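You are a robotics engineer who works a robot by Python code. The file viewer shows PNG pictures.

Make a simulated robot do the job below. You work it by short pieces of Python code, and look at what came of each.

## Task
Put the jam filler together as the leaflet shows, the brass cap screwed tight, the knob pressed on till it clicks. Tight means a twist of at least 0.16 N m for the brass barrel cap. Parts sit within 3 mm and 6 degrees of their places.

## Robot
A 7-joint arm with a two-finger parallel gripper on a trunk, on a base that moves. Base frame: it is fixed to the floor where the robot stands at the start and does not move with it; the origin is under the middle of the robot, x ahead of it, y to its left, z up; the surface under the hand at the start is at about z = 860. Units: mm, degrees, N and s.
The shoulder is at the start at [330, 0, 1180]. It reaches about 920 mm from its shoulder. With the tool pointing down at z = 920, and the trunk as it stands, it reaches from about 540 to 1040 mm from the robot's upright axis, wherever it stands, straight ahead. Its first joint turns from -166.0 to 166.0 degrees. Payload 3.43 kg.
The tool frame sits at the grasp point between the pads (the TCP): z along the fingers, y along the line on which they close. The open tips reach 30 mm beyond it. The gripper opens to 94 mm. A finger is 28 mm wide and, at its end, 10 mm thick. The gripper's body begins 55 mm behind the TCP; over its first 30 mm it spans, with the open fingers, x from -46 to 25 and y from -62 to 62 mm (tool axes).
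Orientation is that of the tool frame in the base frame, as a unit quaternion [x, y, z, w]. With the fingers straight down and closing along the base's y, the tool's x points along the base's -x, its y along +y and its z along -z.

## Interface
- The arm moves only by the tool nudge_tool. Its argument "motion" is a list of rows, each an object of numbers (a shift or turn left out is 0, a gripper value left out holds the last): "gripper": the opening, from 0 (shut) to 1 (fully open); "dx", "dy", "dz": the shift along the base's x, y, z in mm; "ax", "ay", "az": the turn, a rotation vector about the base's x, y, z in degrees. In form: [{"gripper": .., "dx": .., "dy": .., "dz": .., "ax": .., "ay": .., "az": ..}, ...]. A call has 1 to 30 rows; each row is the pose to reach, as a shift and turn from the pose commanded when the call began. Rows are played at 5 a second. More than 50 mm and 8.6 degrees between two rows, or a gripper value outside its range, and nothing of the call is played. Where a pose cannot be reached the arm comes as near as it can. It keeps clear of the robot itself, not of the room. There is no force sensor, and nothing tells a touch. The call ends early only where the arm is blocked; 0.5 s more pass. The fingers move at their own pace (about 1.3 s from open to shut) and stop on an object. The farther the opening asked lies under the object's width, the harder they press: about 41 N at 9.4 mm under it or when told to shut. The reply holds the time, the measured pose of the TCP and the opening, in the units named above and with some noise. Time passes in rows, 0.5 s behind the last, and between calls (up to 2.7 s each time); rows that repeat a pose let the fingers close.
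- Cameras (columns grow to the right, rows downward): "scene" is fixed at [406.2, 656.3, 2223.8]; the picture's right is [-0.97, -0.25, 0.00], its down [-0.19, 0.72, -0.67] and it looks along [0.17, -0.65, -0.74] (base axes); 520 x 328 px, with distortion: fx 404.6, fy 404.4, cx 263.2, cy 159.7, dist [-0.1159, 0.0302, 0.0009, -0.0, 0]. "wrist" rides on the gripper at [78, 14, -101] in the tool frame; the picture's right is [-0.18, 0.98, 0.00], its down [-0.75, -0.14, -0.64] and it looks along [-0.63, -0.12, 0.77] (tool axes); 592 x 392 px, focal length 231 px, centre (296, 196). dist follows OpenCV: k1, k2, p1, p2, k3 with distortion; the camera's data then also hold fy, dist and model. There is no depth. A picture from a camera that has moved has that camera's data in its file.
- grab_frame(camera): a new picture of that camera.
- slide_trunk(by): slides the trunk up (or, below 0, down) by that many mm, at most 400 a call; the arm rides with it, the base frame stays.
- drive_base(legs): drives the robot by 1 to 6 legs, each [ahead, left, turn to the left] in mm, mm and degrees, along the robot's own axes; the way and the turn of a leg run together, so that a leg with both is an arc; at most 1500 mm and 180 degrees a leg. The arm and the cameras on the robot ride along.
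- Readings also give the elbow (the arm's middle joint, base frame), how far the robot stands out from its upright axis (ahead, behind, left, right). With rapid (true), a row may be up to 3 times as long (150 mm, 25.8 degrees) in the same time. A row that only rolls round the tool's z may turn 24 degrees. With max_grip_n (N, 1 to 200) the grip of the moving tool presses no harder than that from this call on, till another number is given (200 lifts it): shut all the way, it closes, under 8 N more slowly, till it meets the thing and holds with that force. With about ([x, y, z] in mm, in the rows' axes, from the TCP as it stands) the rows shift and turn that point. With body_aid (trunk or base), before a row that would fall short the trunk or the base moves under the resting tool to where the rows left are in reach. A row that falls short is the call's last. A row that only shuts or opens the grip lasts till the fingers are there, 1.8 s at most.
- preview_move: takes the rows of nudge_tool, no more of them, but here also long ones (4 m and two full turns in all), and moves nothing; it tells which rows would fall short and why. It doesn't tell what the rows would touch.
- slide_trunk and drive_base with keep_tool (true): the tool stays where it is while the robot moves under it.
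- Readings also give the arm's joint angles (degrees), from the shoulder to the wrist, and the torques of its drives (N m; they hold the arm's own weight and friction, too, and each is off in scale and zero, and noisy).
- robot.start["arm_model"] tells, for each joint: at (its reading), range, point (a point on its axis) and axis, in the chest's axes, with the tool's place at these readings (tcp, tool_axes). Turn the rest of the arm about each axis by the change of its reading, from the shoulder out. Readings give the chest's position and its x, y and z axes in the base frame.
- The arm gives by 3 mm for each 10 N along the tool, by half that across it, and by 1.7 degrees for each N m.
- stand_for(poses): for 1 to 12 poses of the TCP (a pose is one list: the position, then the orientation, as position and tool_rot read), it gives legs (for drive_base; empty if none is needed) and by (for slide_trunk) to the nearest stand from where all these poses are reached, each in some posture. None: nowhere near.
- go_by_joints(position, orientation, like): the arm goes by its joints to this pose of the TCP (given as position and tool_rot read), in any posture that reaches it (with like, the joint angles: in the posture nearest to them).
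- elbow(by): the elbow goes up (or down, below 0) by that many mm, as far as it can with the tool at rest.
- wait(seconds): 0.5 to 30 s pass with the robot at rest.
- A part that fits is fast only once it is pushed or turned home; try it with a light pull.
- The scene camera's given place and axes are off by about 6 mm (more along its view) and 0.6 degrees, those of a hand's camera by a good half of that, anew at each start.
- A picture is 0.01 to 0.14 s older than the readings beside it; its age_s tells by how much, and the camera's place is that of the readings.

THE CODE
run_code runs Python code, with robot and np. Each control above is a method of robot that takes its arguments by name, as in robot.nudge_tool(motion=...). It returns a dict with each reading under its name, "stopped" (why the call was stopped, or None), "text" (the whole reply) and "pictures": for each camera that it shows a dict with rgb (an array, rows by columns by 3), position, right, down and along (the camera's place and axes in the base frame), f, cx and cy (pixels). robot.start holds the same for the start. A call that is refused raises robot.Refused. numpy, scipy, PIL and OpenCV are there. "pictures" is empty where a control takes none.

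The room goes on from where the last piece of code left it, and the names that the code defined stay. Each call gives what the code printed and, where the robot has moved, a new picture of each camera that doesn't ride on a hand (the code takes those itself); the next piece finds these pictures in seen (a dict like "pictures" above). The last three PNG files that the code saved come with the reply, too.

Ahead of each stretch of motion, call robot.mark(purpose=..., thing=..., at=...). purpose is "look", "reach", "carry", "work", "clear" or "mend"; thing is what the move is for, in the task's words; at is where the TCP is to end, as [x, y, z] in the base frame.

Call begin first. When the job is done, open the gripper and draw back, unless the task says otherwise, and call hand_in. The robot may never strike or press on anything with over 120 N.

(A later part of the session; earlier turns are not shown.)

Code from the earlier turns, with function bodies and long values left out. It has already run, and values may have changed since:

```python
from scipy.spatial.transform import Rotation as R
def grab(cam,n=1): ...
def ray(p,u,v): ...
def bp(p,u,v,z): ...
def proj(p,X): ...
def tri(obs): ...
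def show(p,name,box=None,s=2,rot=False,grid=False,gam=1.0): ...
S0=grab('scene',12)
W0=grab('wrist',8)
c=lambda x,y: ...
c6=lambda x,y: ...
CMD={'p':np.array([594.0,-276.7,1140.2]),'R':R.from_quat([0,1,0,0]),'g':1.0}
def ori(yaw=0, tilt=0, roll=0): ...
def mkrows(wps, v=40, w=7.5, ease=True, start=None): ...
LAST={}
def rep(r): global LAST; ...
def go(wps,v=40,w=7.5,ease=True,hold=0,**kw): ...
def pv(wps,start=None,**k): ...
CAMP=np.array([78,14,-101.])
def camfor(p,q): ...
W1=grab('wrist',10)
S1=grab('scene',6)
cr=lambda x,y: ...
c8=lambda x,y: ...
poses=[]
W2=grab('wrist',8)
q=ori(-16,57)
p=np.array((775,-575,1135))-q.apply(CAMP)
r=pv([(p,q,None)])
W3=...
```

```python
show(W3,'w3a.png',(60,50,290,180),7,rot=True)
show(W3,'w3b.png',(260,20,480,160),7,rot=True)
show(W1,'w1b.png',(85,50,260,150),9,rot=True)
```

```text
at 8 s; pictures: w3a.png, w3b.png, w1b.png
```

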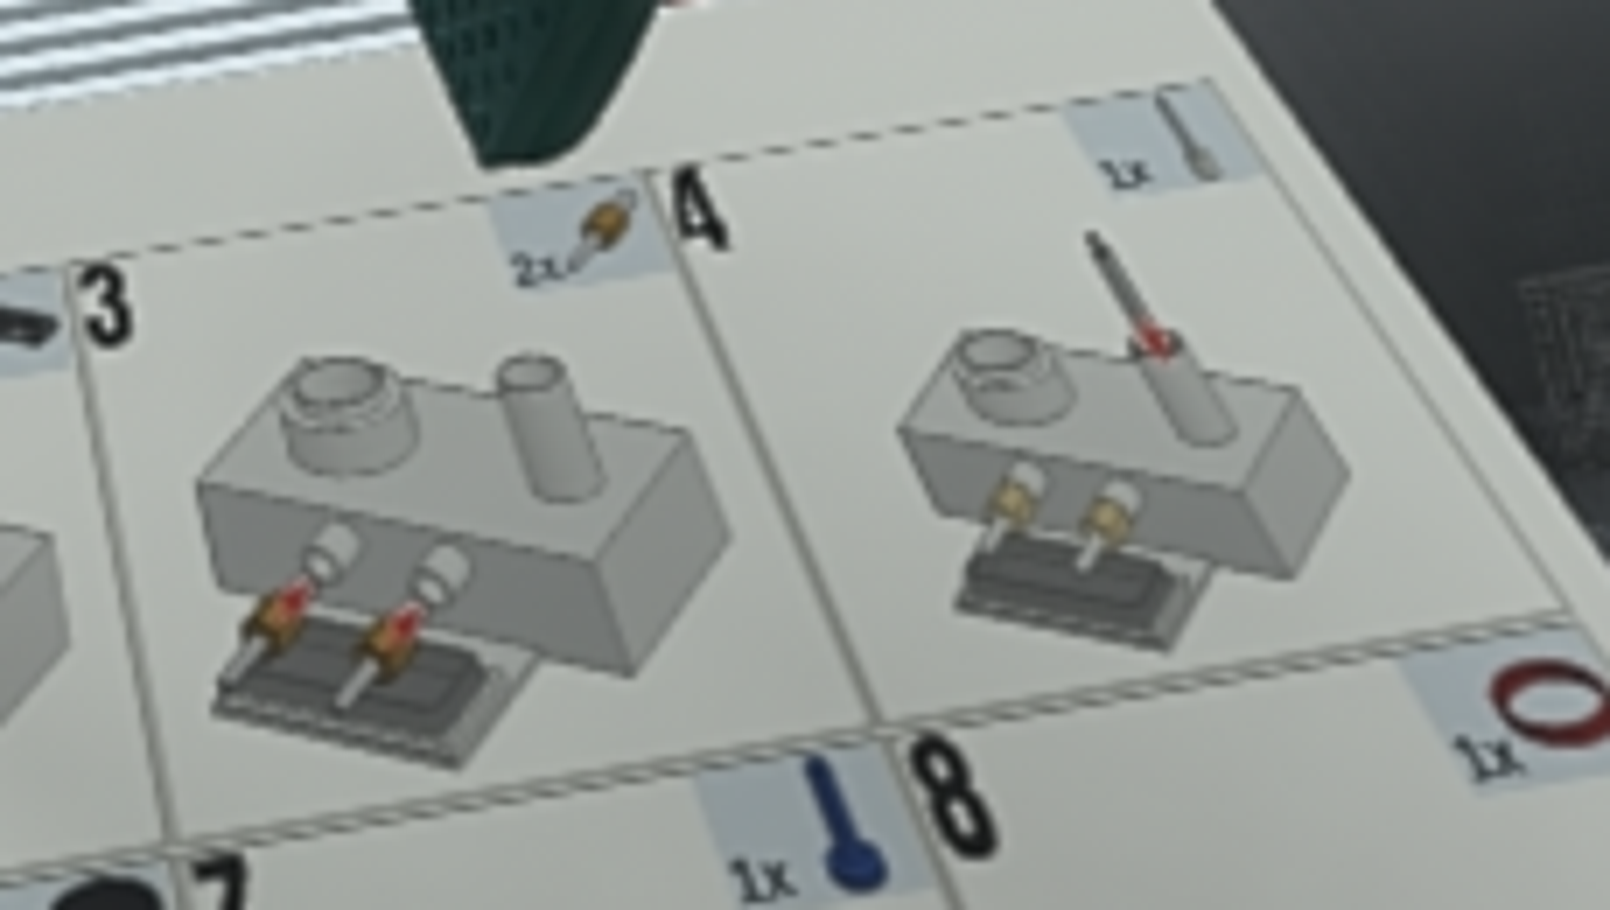

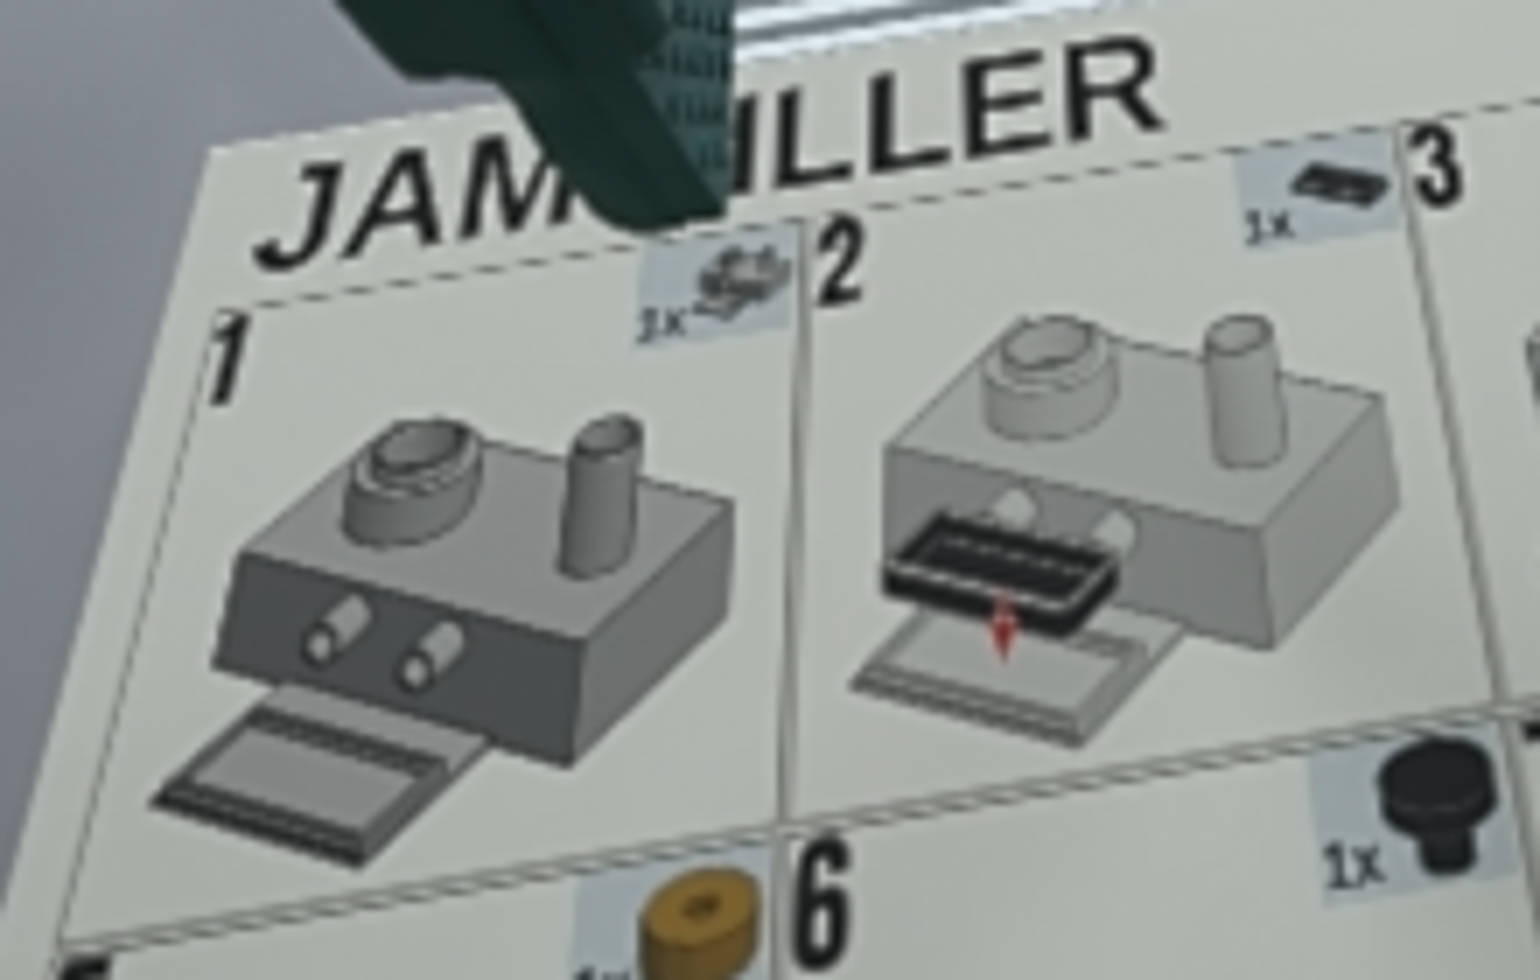

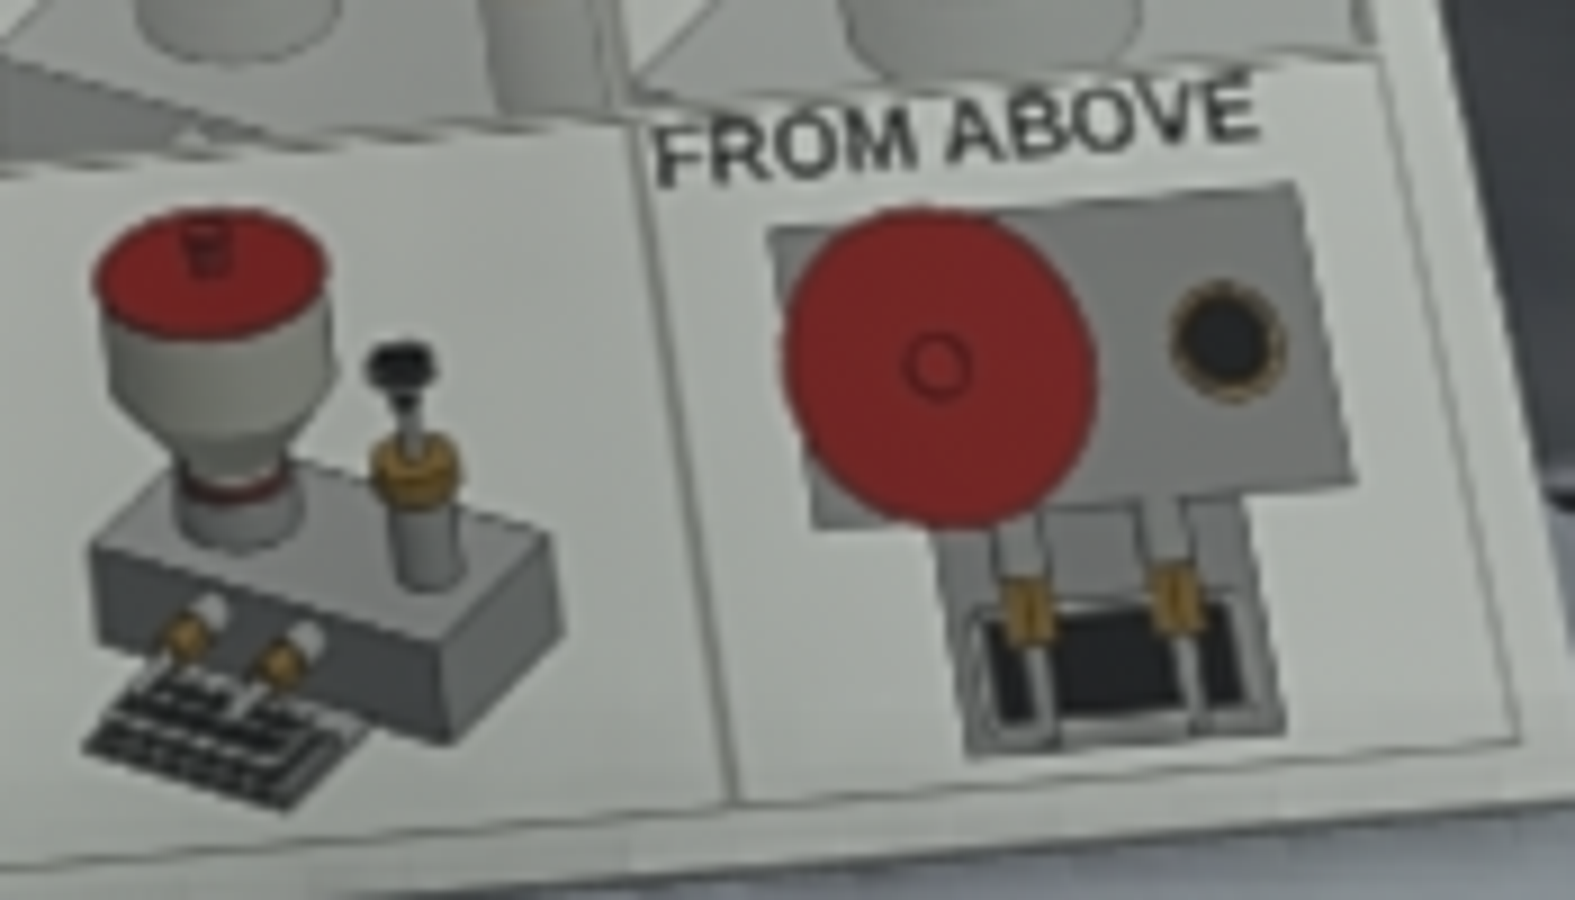

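```python
AM=robot.start['arm_model']
from scipy.optimize import least_squares
def fk(J,chest):
    Rm=R.identity(); t=np.zeros(3); pts=[]
    for j in range(7):
        a=np.array(AM['axis'][j]);a/=np.linalg.norm(a);p=np.array(AM['point'][j])
        pts.append(Rm.apply(p)+t+chest)
        Rj=R.from_rotvec(a*np.radians(J[j]-AM['at'][j]))
        t=t+Rm.apply(p-Rj.apply(p)); Rm=Rm*Rj
    return Rm.apply(AM['tcp'])+t+chest, Rm*R.from_matrix(np.array(AM['tool_axes']).T), np.array(pts)
p_,q_,pts=fk(LAST['joint angles'],np.array(LAST['chest position']));print(p_,LAST['position'],pts[3],LAST['elbow'])
RG=np.array(AM['range'])
def ik(p,q,chest,J0,j3=None):
    def f(J):
        a,b,_=fk(J,np.array(chest));e=np.r_[a-p,300*(b*q.inv()).as_rotvec()]
        return np.r_[e,0.01*(J-np.array(J0)),0 if j3 is None else 0.3*(J[2]-j3)]
    s=least_squares(f,np.clip(J0,RG[:,0]+.1,RG[:,1]-.1),bounds=(RG[:,0],RG[:,1]))
    return s.x.round(1),np.linalg.norm(s.fun[:6]).round(1),fk(s.x,np.array(chest))[2][3].round(0)
Js=[58,93,-80,40,90,-80,-24]
print(ik(np.array([770,-490,1060]),ori(20),LAST['chest position'],Js,-90))
for ch in [(365,-295,1185),(365,-295,1280)]:
  print(ch)
  for n,p,yaw in [('look',(770,-490,1060),20),('tray',(850,-585,895),67),('tray',(850,-585,895),-113),('hold',(735,-405,900),-28),('n1',(624,-307,895),80),('n2',(675,-162,895),75),('ins',(760,-400,930),62),('pist',(735,-130,940),-20),('barrel',(862,-334,1080),0),('knob',(815,-675,895),0),('hop',(590,-520,1000),0),('lid',(760,-272,1150),0)]:
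    print(n,*ik(np.array(p),ori(yaw),ch,Js,-100))
```

```text
[ 893.683727   -623.84928827 1146.68821896] [893.1, -622.4, 1145.6] [ 595.06423794 -275.67766061 1180.47511324] [592.4, -273.9, 1179.5]
(array([ 76.8,  98.9, -90. ,  71.6,  98.5, -92.8, -25. ]), np.float64(0.0), array([ 452., -360., 1243.]))
(365, -295, 1185)
look [ 78.1 124.  -99.4 123.  115.8 -65.3  16.3] 0.0 [ 465. -592. 1388.]
tray [  72.    86.6 -100.    97.4   85.3  -80.5  -41. ] 0.0 [ 514. -635. 1157.]
tray [  72.    86.6 -100.    97.4   85.3  -80.6  139. ] 0.0 [ 514. -635. 1157.]
hold [  76.8   79.  -100.   136.1   75.3  -91.1   88.1] 0.0 [ 483. -640. 1108.]
n1 [  72.7   55.5  -99.2  147.    67.8 -115.    -6.5] 51.1 [ 490. -573.  970.]
n2 [  42.5   69.9 -100.1  144.6   70.2 -100.6   27. ] 0.0 [ 645. -501. 1052.]
ins [  72.    90.8 -100.   133.    83.8  -82.2   -0.7] 0.0 [ 514. -636. 1184.]
pist [  33.2   93.9 -100.   133.9   85.9  -80.1  120.7] 0.0 [ 695. -467. 1204.]
barrel [  51.9  122.2 -100.   111.5  118.   -70.7   51.8] 0.0 [ 590. -522. 1377.]
knob [  78.2   86.9 -100.    90.9   86.7  -80.1   13.2] 0.0 [ 477. -650. 1159.]
hop [ 105.3  124.  -101.7  147.   103.3  -56.2   33.6] 14.4 [ 318. -605. 1386.]
lid [ 59.8 124.  -77.6 127.5 124.3 -78.6  67.9] 0.4 [ 549. -538. 1399.]
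(365, -295, 1280)
look [  78.6  101.  -100.   125.4   93.4  -75.6   25.4] 0.0 [ 473. -646. 1345.]
tray [  71.2   72.8 -100.    90.9   72.4  -80.7  -44.4] 0.0 [ 513. -617. 1164.]
tray [  71.2   72.8 -100.    90.9   72.4  -80.8  135.6] 0.0 [ 513. -617. 1164.]
hold [  82.2   47.  -100.   128.1   49.5 -108.7   70.9] 0.0 [ 438. -554. 1023.]
n1 [  91.9   41.6 -124.6  147.    37.2 -115.   -21.5] 1.0 [ 388. -526.  989.]
n2 [  52.    39.3 -106.6  135.3   42.  -115.     4.9] 0.2 [ 533. -451.  986.]
ins [  75.4   61.6 -100.1  127.4   61.4  -99.6   -9.9] 0.0 [ 482. -598. 1098.]
pist [  36.6   63.6 -100.   128.9   63.3  -99.1  112.5] 0.0 [ 651. -461. 1109.]
barrel [  52.6  103.9 -100.   114.9   98.7  -75.3   60. ] 0.0 [ 614. -560. 1363.]
knob [  76.9   74.2 -100.    84.2   75.   -78.9   10.2] 0.0 [ 481. -633. 1173.]
hop [ 112.    57.4  -93.9  147.    68.5 -115.    31.4] 5.9 [ 283. -598. 1078.]
lid [ 55.4 124.  -94.6 134.  113.3 -64.1  71.7] 0.1 [ 571. -528. 1485.]
at 8 s; pictures: none, as the robot has not moved
```

```python
for ch in [(300,-300,1185),(280,-330,1185),(300,-300,1240)]:
  print(ch)
  for n,p,yaw in [('look',(770,-490,1060),20),('tray',(850,-585,895),67),('hold',(735,-405,900),-28),('n1',(624,-307,895),80),('n2',(675,-162,895),75),('ins',(760,-400,930),62),('pist',(735,-130,940),-20),('barrel',(862,-334,1080),0),('ring',(905,-485,892),0),('knob',(815,-675,895),0),('hop',(590,-520,1000),0),('lid',(760,-272,1150),0)]:
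    print(n,*ik(np.array(p),ori(yaw),ch,Js,-100))
```

```text
(300, -300, 1185)
look [ 68.7 117.7 -99.9 110.8 113.6 -72.1  15.8] 0.0 [ 454. -595. 1352.]
tray [  61.1   87.1 -100.    81.7   88.5  -79.7  -45.9] 0.0 [ 511. -606. 1160.]
hold [  67.7   83.8 -100.   124.2   79.3  -85.3   85.5] 0.0 [ 474. -627. 1139.]
n1 [  68.4   67.2 -100.1  146.8   69.1 -103.6   -2. ] 0.0 [ 459. -602. 1036.]
n2 [  38.9   78.8 -100.   133.3   75.   -90.6   20.3] 0.0 [ 605. -499. 1107.]
ins [  63.6   92.1 -100.   120.5   86.7  -80.3   -5.1] 0.0 [ 498. -616. 1192.]
pist [  30.3   94.5 -100.   121.5   88.6  -79.2  111. ] 0.0 [ 638. -455. 1208.]
barrel [  43.8  115.  -100.    96.2  114.3  -78.4   47.7] 0.0 [ 570. -508. 1336.]
ring [  48.5   86.7 -100.    77.1   89.   -79.5   29. ] 0.0 [ 573. -553. 1157.]
knob [  66.9   87.  -100.    75.7   89.6  -79.6    9.2] 0.0 [ 479. -626. 1160.]
hop [ 96.5 117.  -99.9 141.9 100.2 -63.2  40.5] 0.0 [ 299. -636. 1348.]
lid [ 51.2 124.  -86.  114.8 122.8 -79.5  61.8] 0.3 [ 521. -515. 1395.]
(280, -330, 1185)
look [ 63.9 116.8 -99.9 108.8 113.2 -73.   19. ] 0.0 [ 460. -614. 1347.]
tray [  57.    87.1 -100.    80.1   88.8  -79.7  -43.5] 0.0 [ 513. -620. 1160.]
hold [  62.1   84.5 -100.   121.5   80.1  -84.4   88.3] 0.0 [ 485. -639. 1144.]
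n1 [  61.    71.4 -100.1  143.3   70.9  -99.     2.4] 0.0 [ 482. -618. 1061.]
n2 [  33.1   81.3 -100.   127.7   77.   -87.5   20.6] 0.0 [ 606. -499. 1123.]
ins [  58.2   92.2 -100.   117.4   87.4  -80.1   -2.8] 0.0 [ 507. -626. 1193.]
pist [  24.9   94.4 -100.   115.    89.8  -79.1  109.7] 0.0 [ 631. -452. 1207.]
barrel [  38.4  113.2 -100.    91.2  113.3  -80.4   48.7] 0.0 [ 572. -514. 1325.]
ring [  43.5   86.7 -100.    73.1   89.7  -79.5   29.9] 0.0 [ 574. -558. 1157.]
knob [  63.7   87.  -100.    75.9   89.6  -79.6   12.5] 0.0 [ 477. -645. 1160.]
hop [ 90.9 117.  -99.9 142.  100.2 -63.1  46.3] 0.0 [ 312. -664. 1348.]
lid [ 44.6 124.  -88.9 110.  122.6 -79.8  62.8] 0.2 [ 525. -519. 1393.]
(300, -300, 1240)
look [  69.1  107.4 -100.   112.7  102.8  -74.5   20.3] 0.0 [ 461. -619. 1345.]
tray [  60.2   80.3 -100.    78.3   82.4  -78.4  -47.2] 0.0 [ 513. -598. 1171.]
hold [  68.9   70.  -100.   120.9   67.8  -92.1   81.4] 0.0 [ 459. -610. 1107.]
n1 [  74.    47.3 -104.3  142.1   51.9 -115.   -15.1] 0.1 [ 408. -546.  982.]
n2 [  41.3   61.2 -100.1  129.5   61.5 -100.8   13. ] 0.0 [ 566. -485. 1056.]
ins [  64.4   79.3 -100.   118.2   75.8  -86.4   -6.8] 0.0 [ 490. -612. 1165.]
pist [  31.1   81.3 -100.   119.5   77.5  -85.8  109.7] 0.0 [ 632. -457. 1177.]
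barrel [  44.4  107.2 -100.    98.7  105.8  -78.    51.1] 0.0 [ 580. -523. 1344.]
ring [  47.4   80.2 -100.    73.5   83.3  -77.8   27.6] 0.0 [ 574. -543. 1171.]
knob [  65.7   80.7 -100.    72.1   84.   -77.7    7.8] 0.0 [ 484. -618. 1174.]
hop [  97.7   94.8 -100.   141.8   85.1  -80.    44.1] 0.0 [ 287. -672. 1265.]
lid [ 49.4 124.  -94.5 118.8 119.  -70.9  63. ] 0.1 [ 530. -510. 1445.]
at 8 s; pictures: none, as the robot has not moved
```

```python
ch=np.array(LAST['chest position']);J0=np.array(LAST['joint angles'])
pT=np.array([780,-500,1050.]);qT=ori(35)
J1,e,el=ik(pT,qT,ch,Js,-105);print(J1,e,el)
for s in np.linspace(0,1,9):
    a,b,pts=fk(J0+(J1-J0)*s,ch); tip=a+b.apply([0,0,30])
    print(a.round(0),pts[3].round(0),'leaflet gap',round((1070+(tip[2]-865)*0.488-(tip[0]*.928-tip[1]*.371))*0.9))
```

```text
[  72.5  106.  -104.9   65.5  110.8  -83.6  -45.3] 0.0 [ 475. -343. 1279.]
[ 894. -624. 1147.] [ 595. -276. 1180.] leaflet gap 102
[ 894. -620. 1237.] [ 585. -285. 1202.] leaflet gap 143
[ 903. -594. 1302.] [ 573. -293. 1221.] leaflet gap 173
[ 917. -555. 1334.] [ 562. -301. 1236.] leaflet gap 187
[ 931. -518. 1327.] [ 549. -308. 1248.] leaflet gap 186
[ 933. -490. 1283.] [ 535. -316. 1258.] leaflet gap 176
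[ 914. -480. 1213.] [ 518. -325. 1265.] leaflet gap 167
[ 864. -485. 1130.] [ 498. -334. 1272.] leaflet gap 176
[ 780. -500. 1051.] [ 474. -343. 1279.] leaflet gap 213
at 8 s; pictures: none, as the robot has not moved
```

```python
J1,e,el=ik(pT,qT,ch,Js,-95)
robot.mark(purpose="reach",thing="drip tray",at=[850,-585,895])
r=robot.go_by_joints(position=pT.tolist(),orientation=qT.as_quat().tolist(),like=J1.tolist())
CMD['p']=pT.copy();CMD['R']=qT;rep(r)
W4=grab('wrist',8)
show(W4,'w4.png',None,2.5)
```

```text
t 12.2 pos [780.6, -499.5, 1050.0] err [0.6 0.5 0. ] rot err [ 0.18  0.18 -0.2 ] gap 94.1 stopped None
  J [73.9, 97.0, -89.9, 65.8, 96.4, -93.1, -42.7] T [-0.04, 18.36, 5.6, -1.31, -1.35, -0.05, 0.17] elbow [467.0, -352.8, 1231.5] chest [330.9, -12.7, 1188.6]
at 12 s; pictures: scene, w4.png
```

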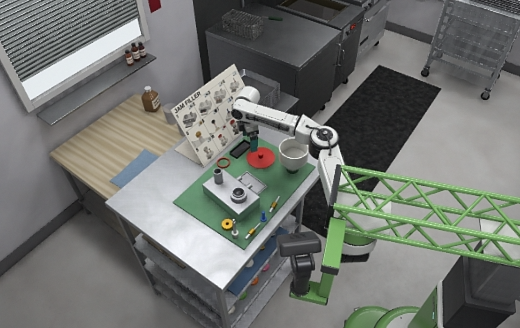

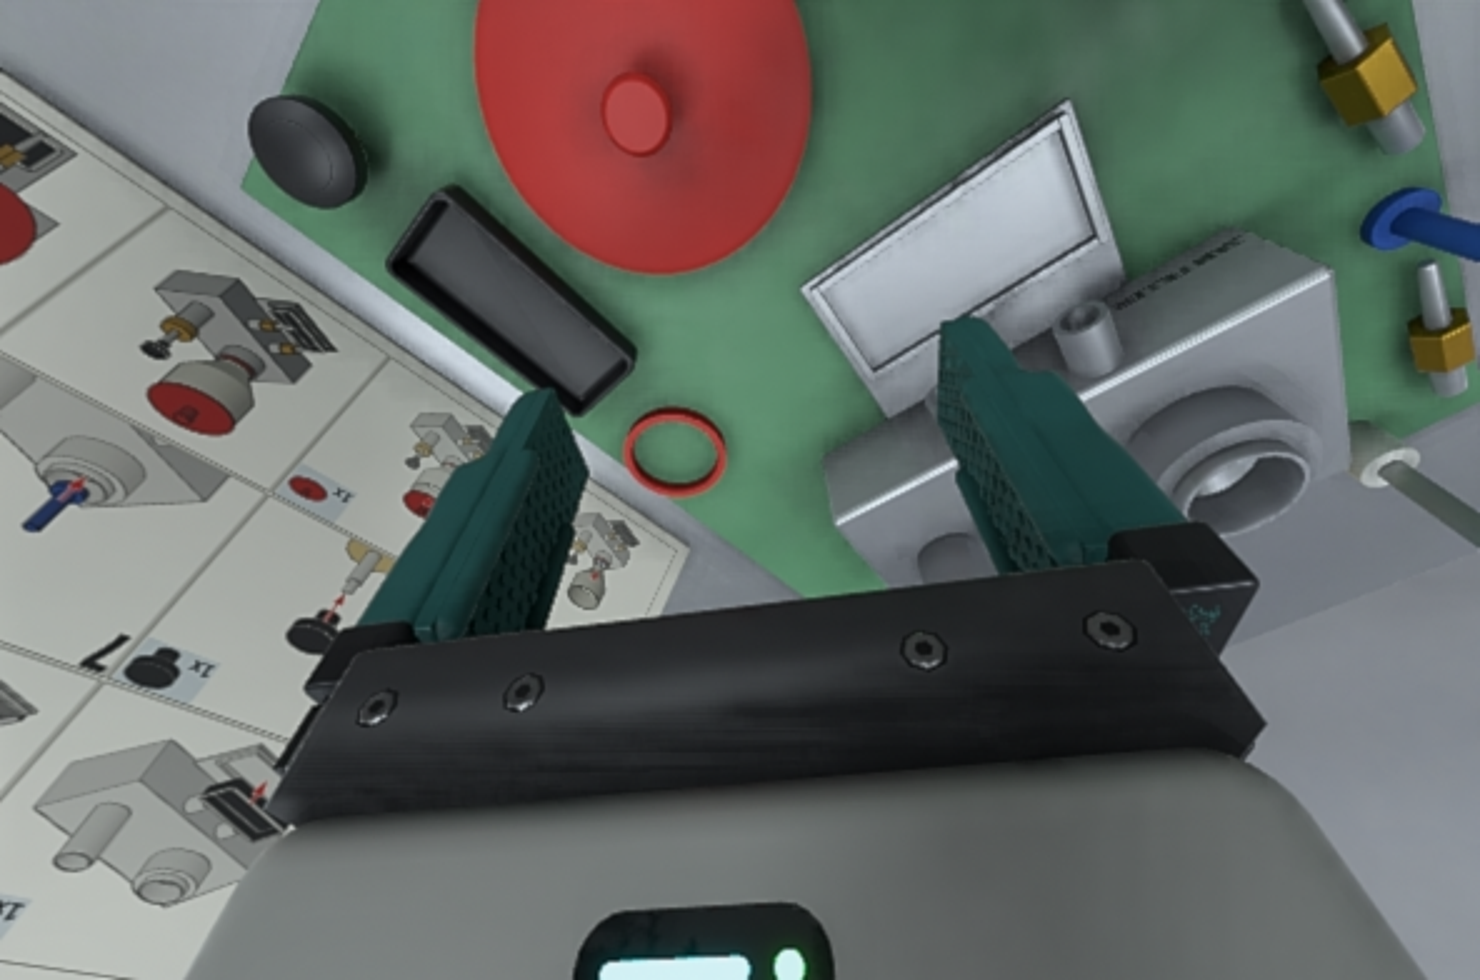

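```python
S4=grab('scene',6)
r=robot.drive_base(legs=[[-50,-315,0]],keep_tool=True)
print(r['text']); rep(r)
W5=grab('wrist',8);S5=grab('scene',6)
show(W5,'w5.png',None,2.5)
```

```text
t: 19.2
position: [780.0, -500.8, 1050.2]
tool_rot: [-0.3, 0.954, 0.001, 0.0]
finger_gap: 94.1
joint angles: [65.5, 100.9, -88.6, 106.9, 101.0, -88.2, 6.6]
joint torques: [0.5, 14.33, 6.6, -1.84, -1.37, 0.11, 0.18]
elbow: [464.5, -644.7, 1260.2]
trunk travel left (down, up): [-383.0, 227.0]
robot x, y, heading: [-47.7, -326.7, -0.0]
stands out: [879.0, 450.0, 341.0, 393.0]
chest position: [281.5, -327.5, 1186.8]
chest axes: [[1.0, 0.0018, -0.0001], [-0.0018, 1.0, 0.0], [0.0001, 0.0, 1.0]]
t 19.2 pos [780.0, -500.8, 1050.2] err [ 0.  -0.8  0.2] rot err [ 0.11  0.03 -0.09] gap 94.1 stopped None
  J [65.5, 100.9, -88.6, 106.9, 101.0, -88.2, 6.6] T [0.5, 14.33, 6.6, -1.84, -1.37, 0.11, 0.18] elbow [464.5, -644.7, 1260.2] chest [281.5, -327.5, 1186.8]
at 19 s; pictures: scene, w5.png
```

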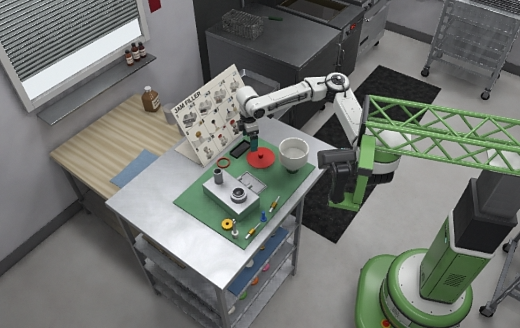

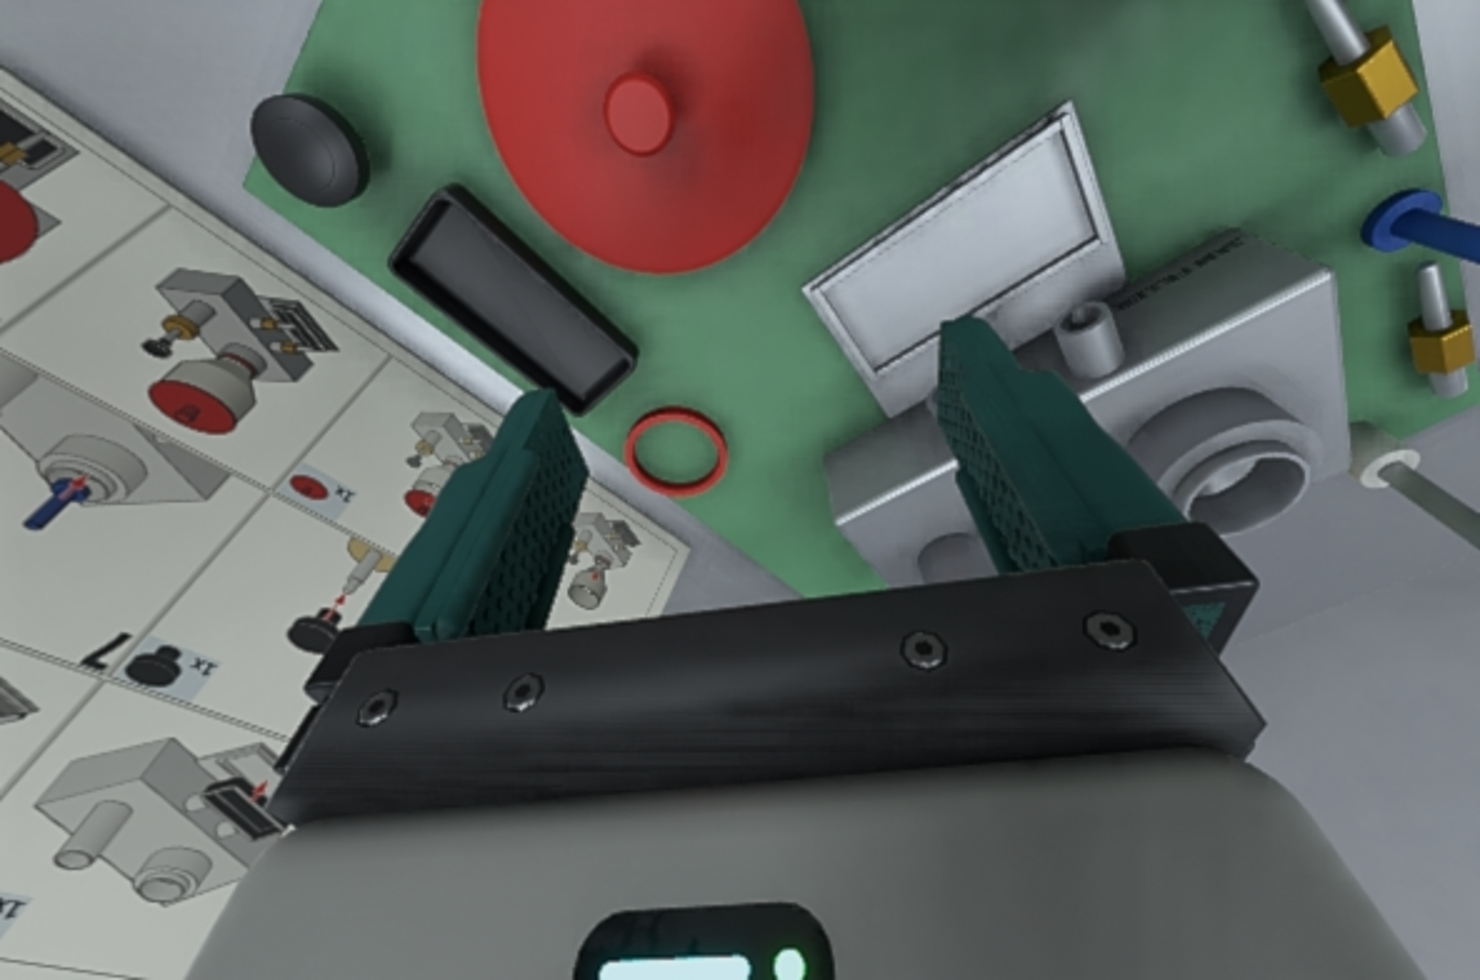

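```python
ps=[robot.grab_frame(camera='wrist')['pictures']['wrist'] for i in range(12)]
print(np.std([p['position'] for p in ps],0),np.std([p['along'] for p in ps],0)*57.3)
show(W5,'a.png',(140,60,300,210),8,grid=10,gam=0.6)
show(W5,'b.png',(310,30,470,180),8,grid=10)
show(W0,'c.png',(220,130,380,250),8,grid=10)
```

```text
[2.27373675e-13 1.13686838e-13 2.27373675e-13] [6.36157793e-15 3.18078897e-15 0.00000000e+00]
at 19 s; pictures: a.png, b.png, c.png
```

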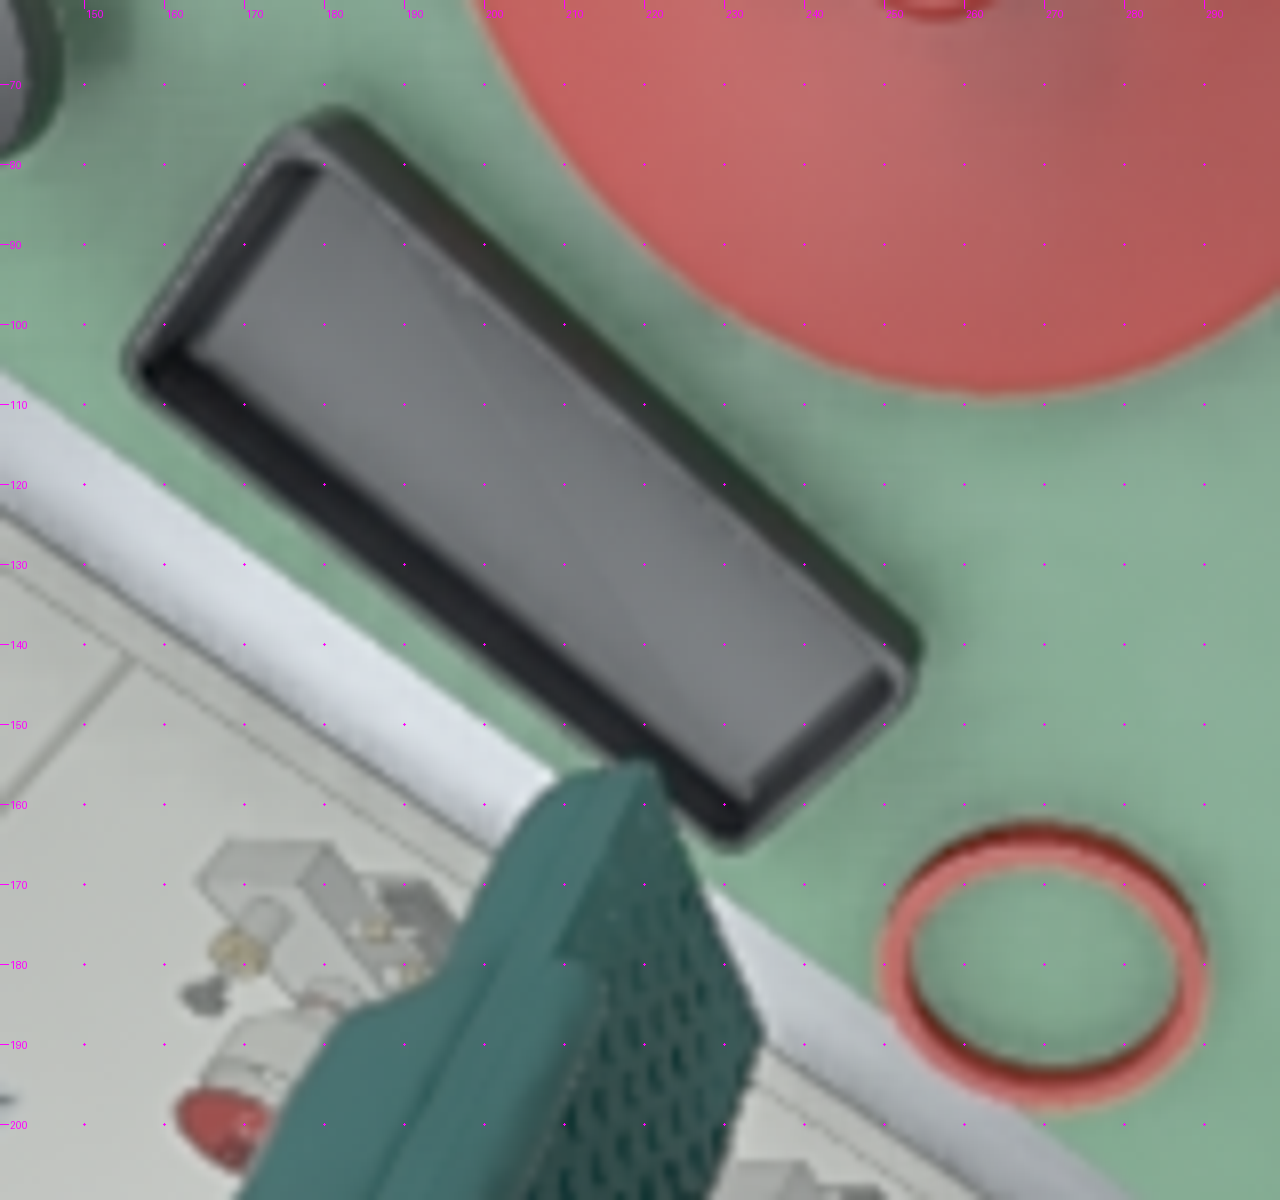

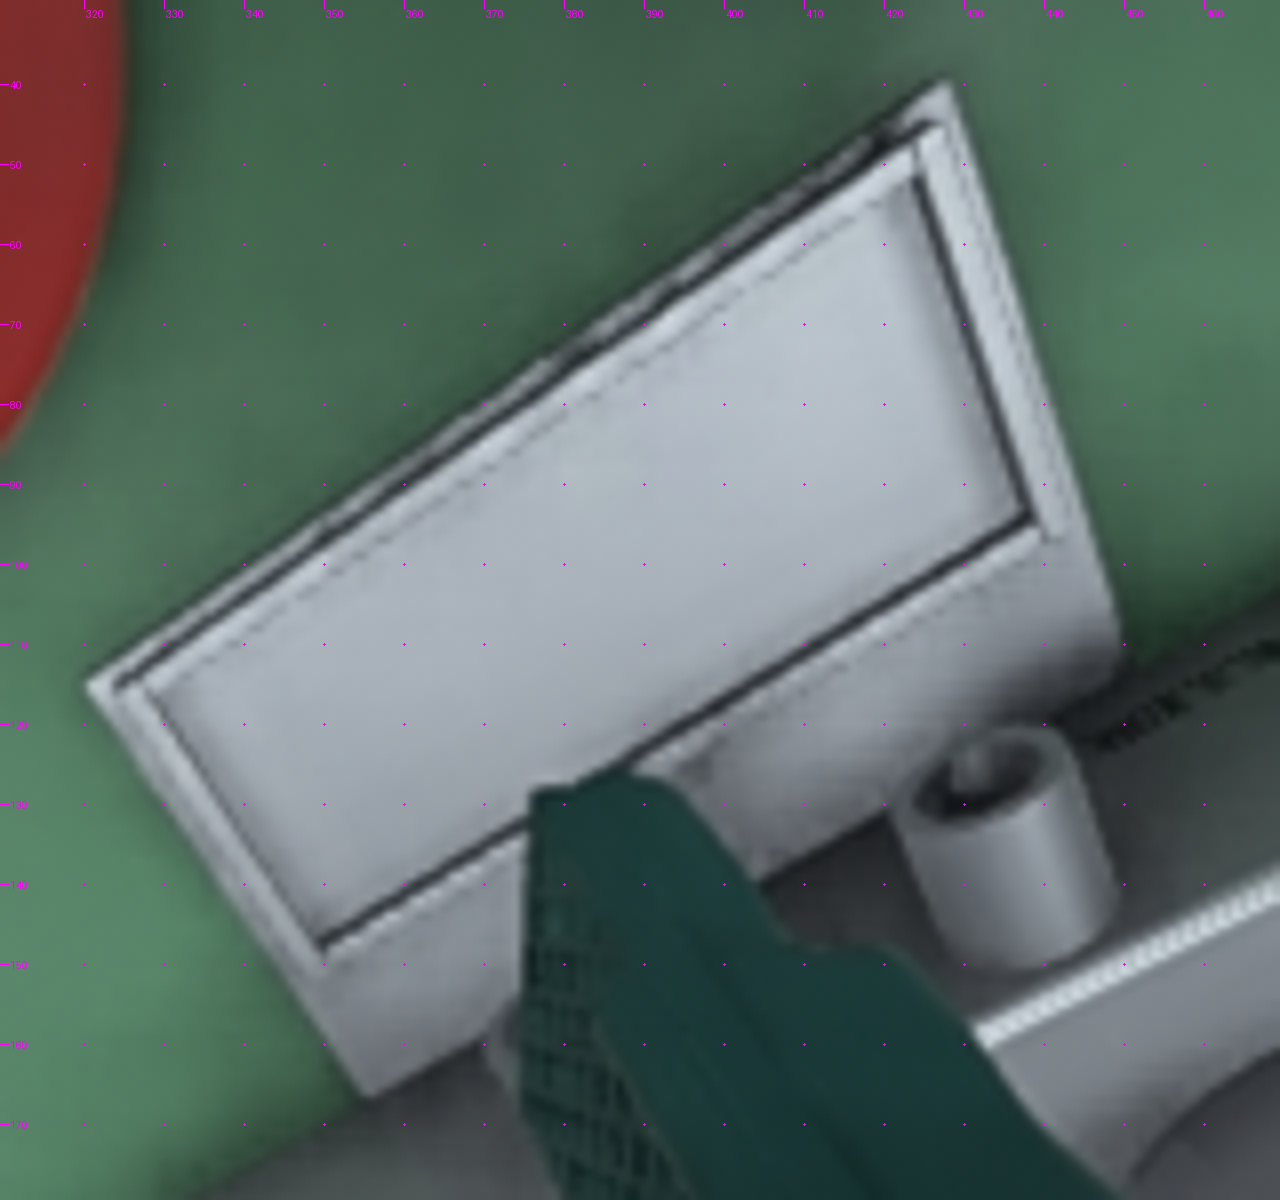

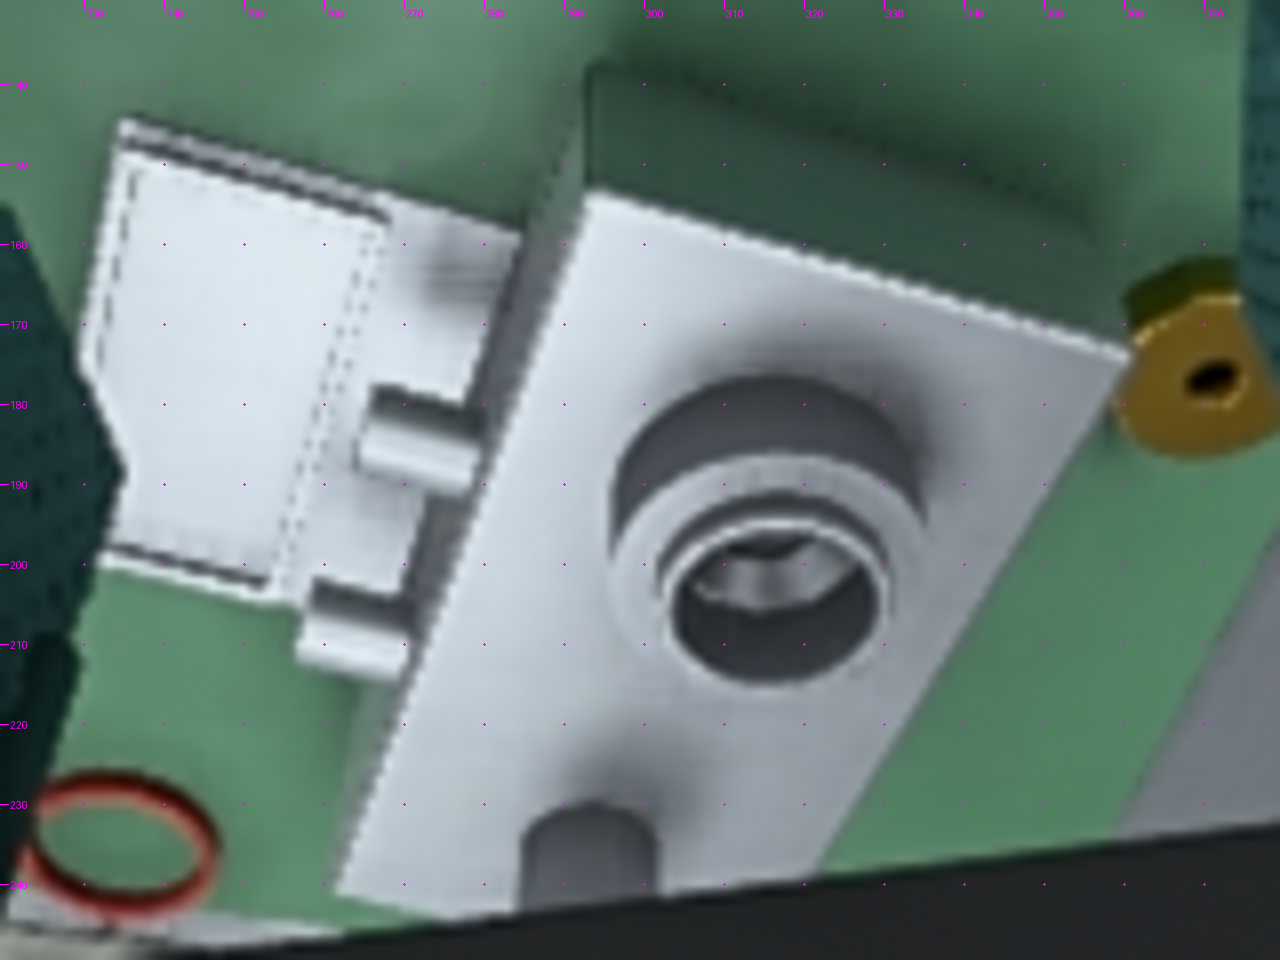

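```python
print(tri([(W5,427.5,39.5),(W0,234.3,144)]))
print(tri([(W5,450,112.5),(W0,284.6,158.7)]))
print(tri([(W5,334.5,209),(W0,261.5,241)]))
print(tri([(W5,533.5,108),(W0,293,153.2)]))
print(tri([(W5,270,180.3),(W0,234.3,235.6)]))
for z in (868,872,876):
    T=np.array([bp(W5,*uv,z) for uv in [(175.5,73.5),(153.5,105.5),(231,167.5),(255.5,145)]])
    print(z,T.round(1).tolist(),T.mean(0).round(1),np.linalg.norm(T-np.roll(T,1,0),axis=1).round(1),np.degrees(np.arctan2(*(T[3]+T[2]-T[0]-T[1])[1::-1])))
H=np.array([bp(W5,*uv,868) for uv in [(423.8,51.5),(327.5,116),(349.5,149),(439,95.5)]])
print(H.round(1).tolist(),H.mean(0).round(1),np.linalg.norm(H-np.roll(H,1,0),axis=1).round(1),np.degrees(np.arctan2(*(H[1]+H[2]-H[0]-H[3])[1::-1])))
```

```text
(array([ 679.97128689, -403.72760208,  877.03377065]), [array([-0. ,  0.2]), array([-0.1, -0.1])])
(array([ 724.37618642, -324.64607625,  876.41842427]), [array([-0.1,  0.7]), array([-0.3, -0.3])])
(array([ 873.88324836, -404.32742146,  934.08719561]), [array([-0.1,  0.7]), array([-0.2, -0.4])])
(array([ 685.47049384, -300.52489351,  933.11387175]), [array([-0. ,  0.1]), array([-0.1, -0.1])])
(array([ 903.64133667, -486.39179161,  881.36273538]), [array([-0. ,  1.1]), array([-0.3, -0.6])])
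868 [[817.4, -630.3, 868.0], [864.7, -650.7, 868.0], [913.2, -544.1, 868.0], [864.3, -522.8, 868.0]] [ 864.9 -587.   868. ] [117.3  51.5 117.1  53.3] 65.96958503319622
872 [[815.8, -628.9, 872.0], [862.5, -649.0, 872.0], [910.3, -543.9, 872.0], [862.1, -523.0, 872.0]] [ 862.7 -586.2  872. ] [115.6  50.8 115.5  52.5] 65.96958503319622
876 [[814.3, -627.6, 876.0], [860.2, -647.4, 876.0], [907.4, -543.8, 876.0], [859.9, -523.1, 876.0]] [ 860.5 -585.5  876. ] [113.9  50.  113.8  51.8] 65.96958503319624
[[688.5, -395.3, 868.0], [789.8, -453.8, 868.0], [817.3, -404.0, 868.0], [714.9, -346.6, 868.0]] [ 752.6 -399.9  868. ] [ 55.4 117.1  56.9 117.5] -29.625488382564157
at 19 s; pictures: none, as the robot has not moved
```

```python
robot.mark(purpose="reach",thing="drip tray",at=[858,-584,908])
go([((856,-583,975),ori(66),0.8)])
W6=grab('wrist',8)
show(W6,'a.png',None,2.5)
```

```text
t 21.3 pos [856.4, -583.8, 975.5] err [ 0.4 -0.8  0.5] rot err [ 0.07  0.32 -0.08] gap 75.1 stopped None
  J [57.0, 93.0, -94.2, 80.0, 93.9, -86.7, -43.0] T [0.48, 17.88, 6.23, -0.79, -1.27, 0.02, 0.18] elbow [516.8, -621.0, 1199.7] chest [282.2, -328.0, 1182.4]
at 21 s; pictures: scene, a.png
```

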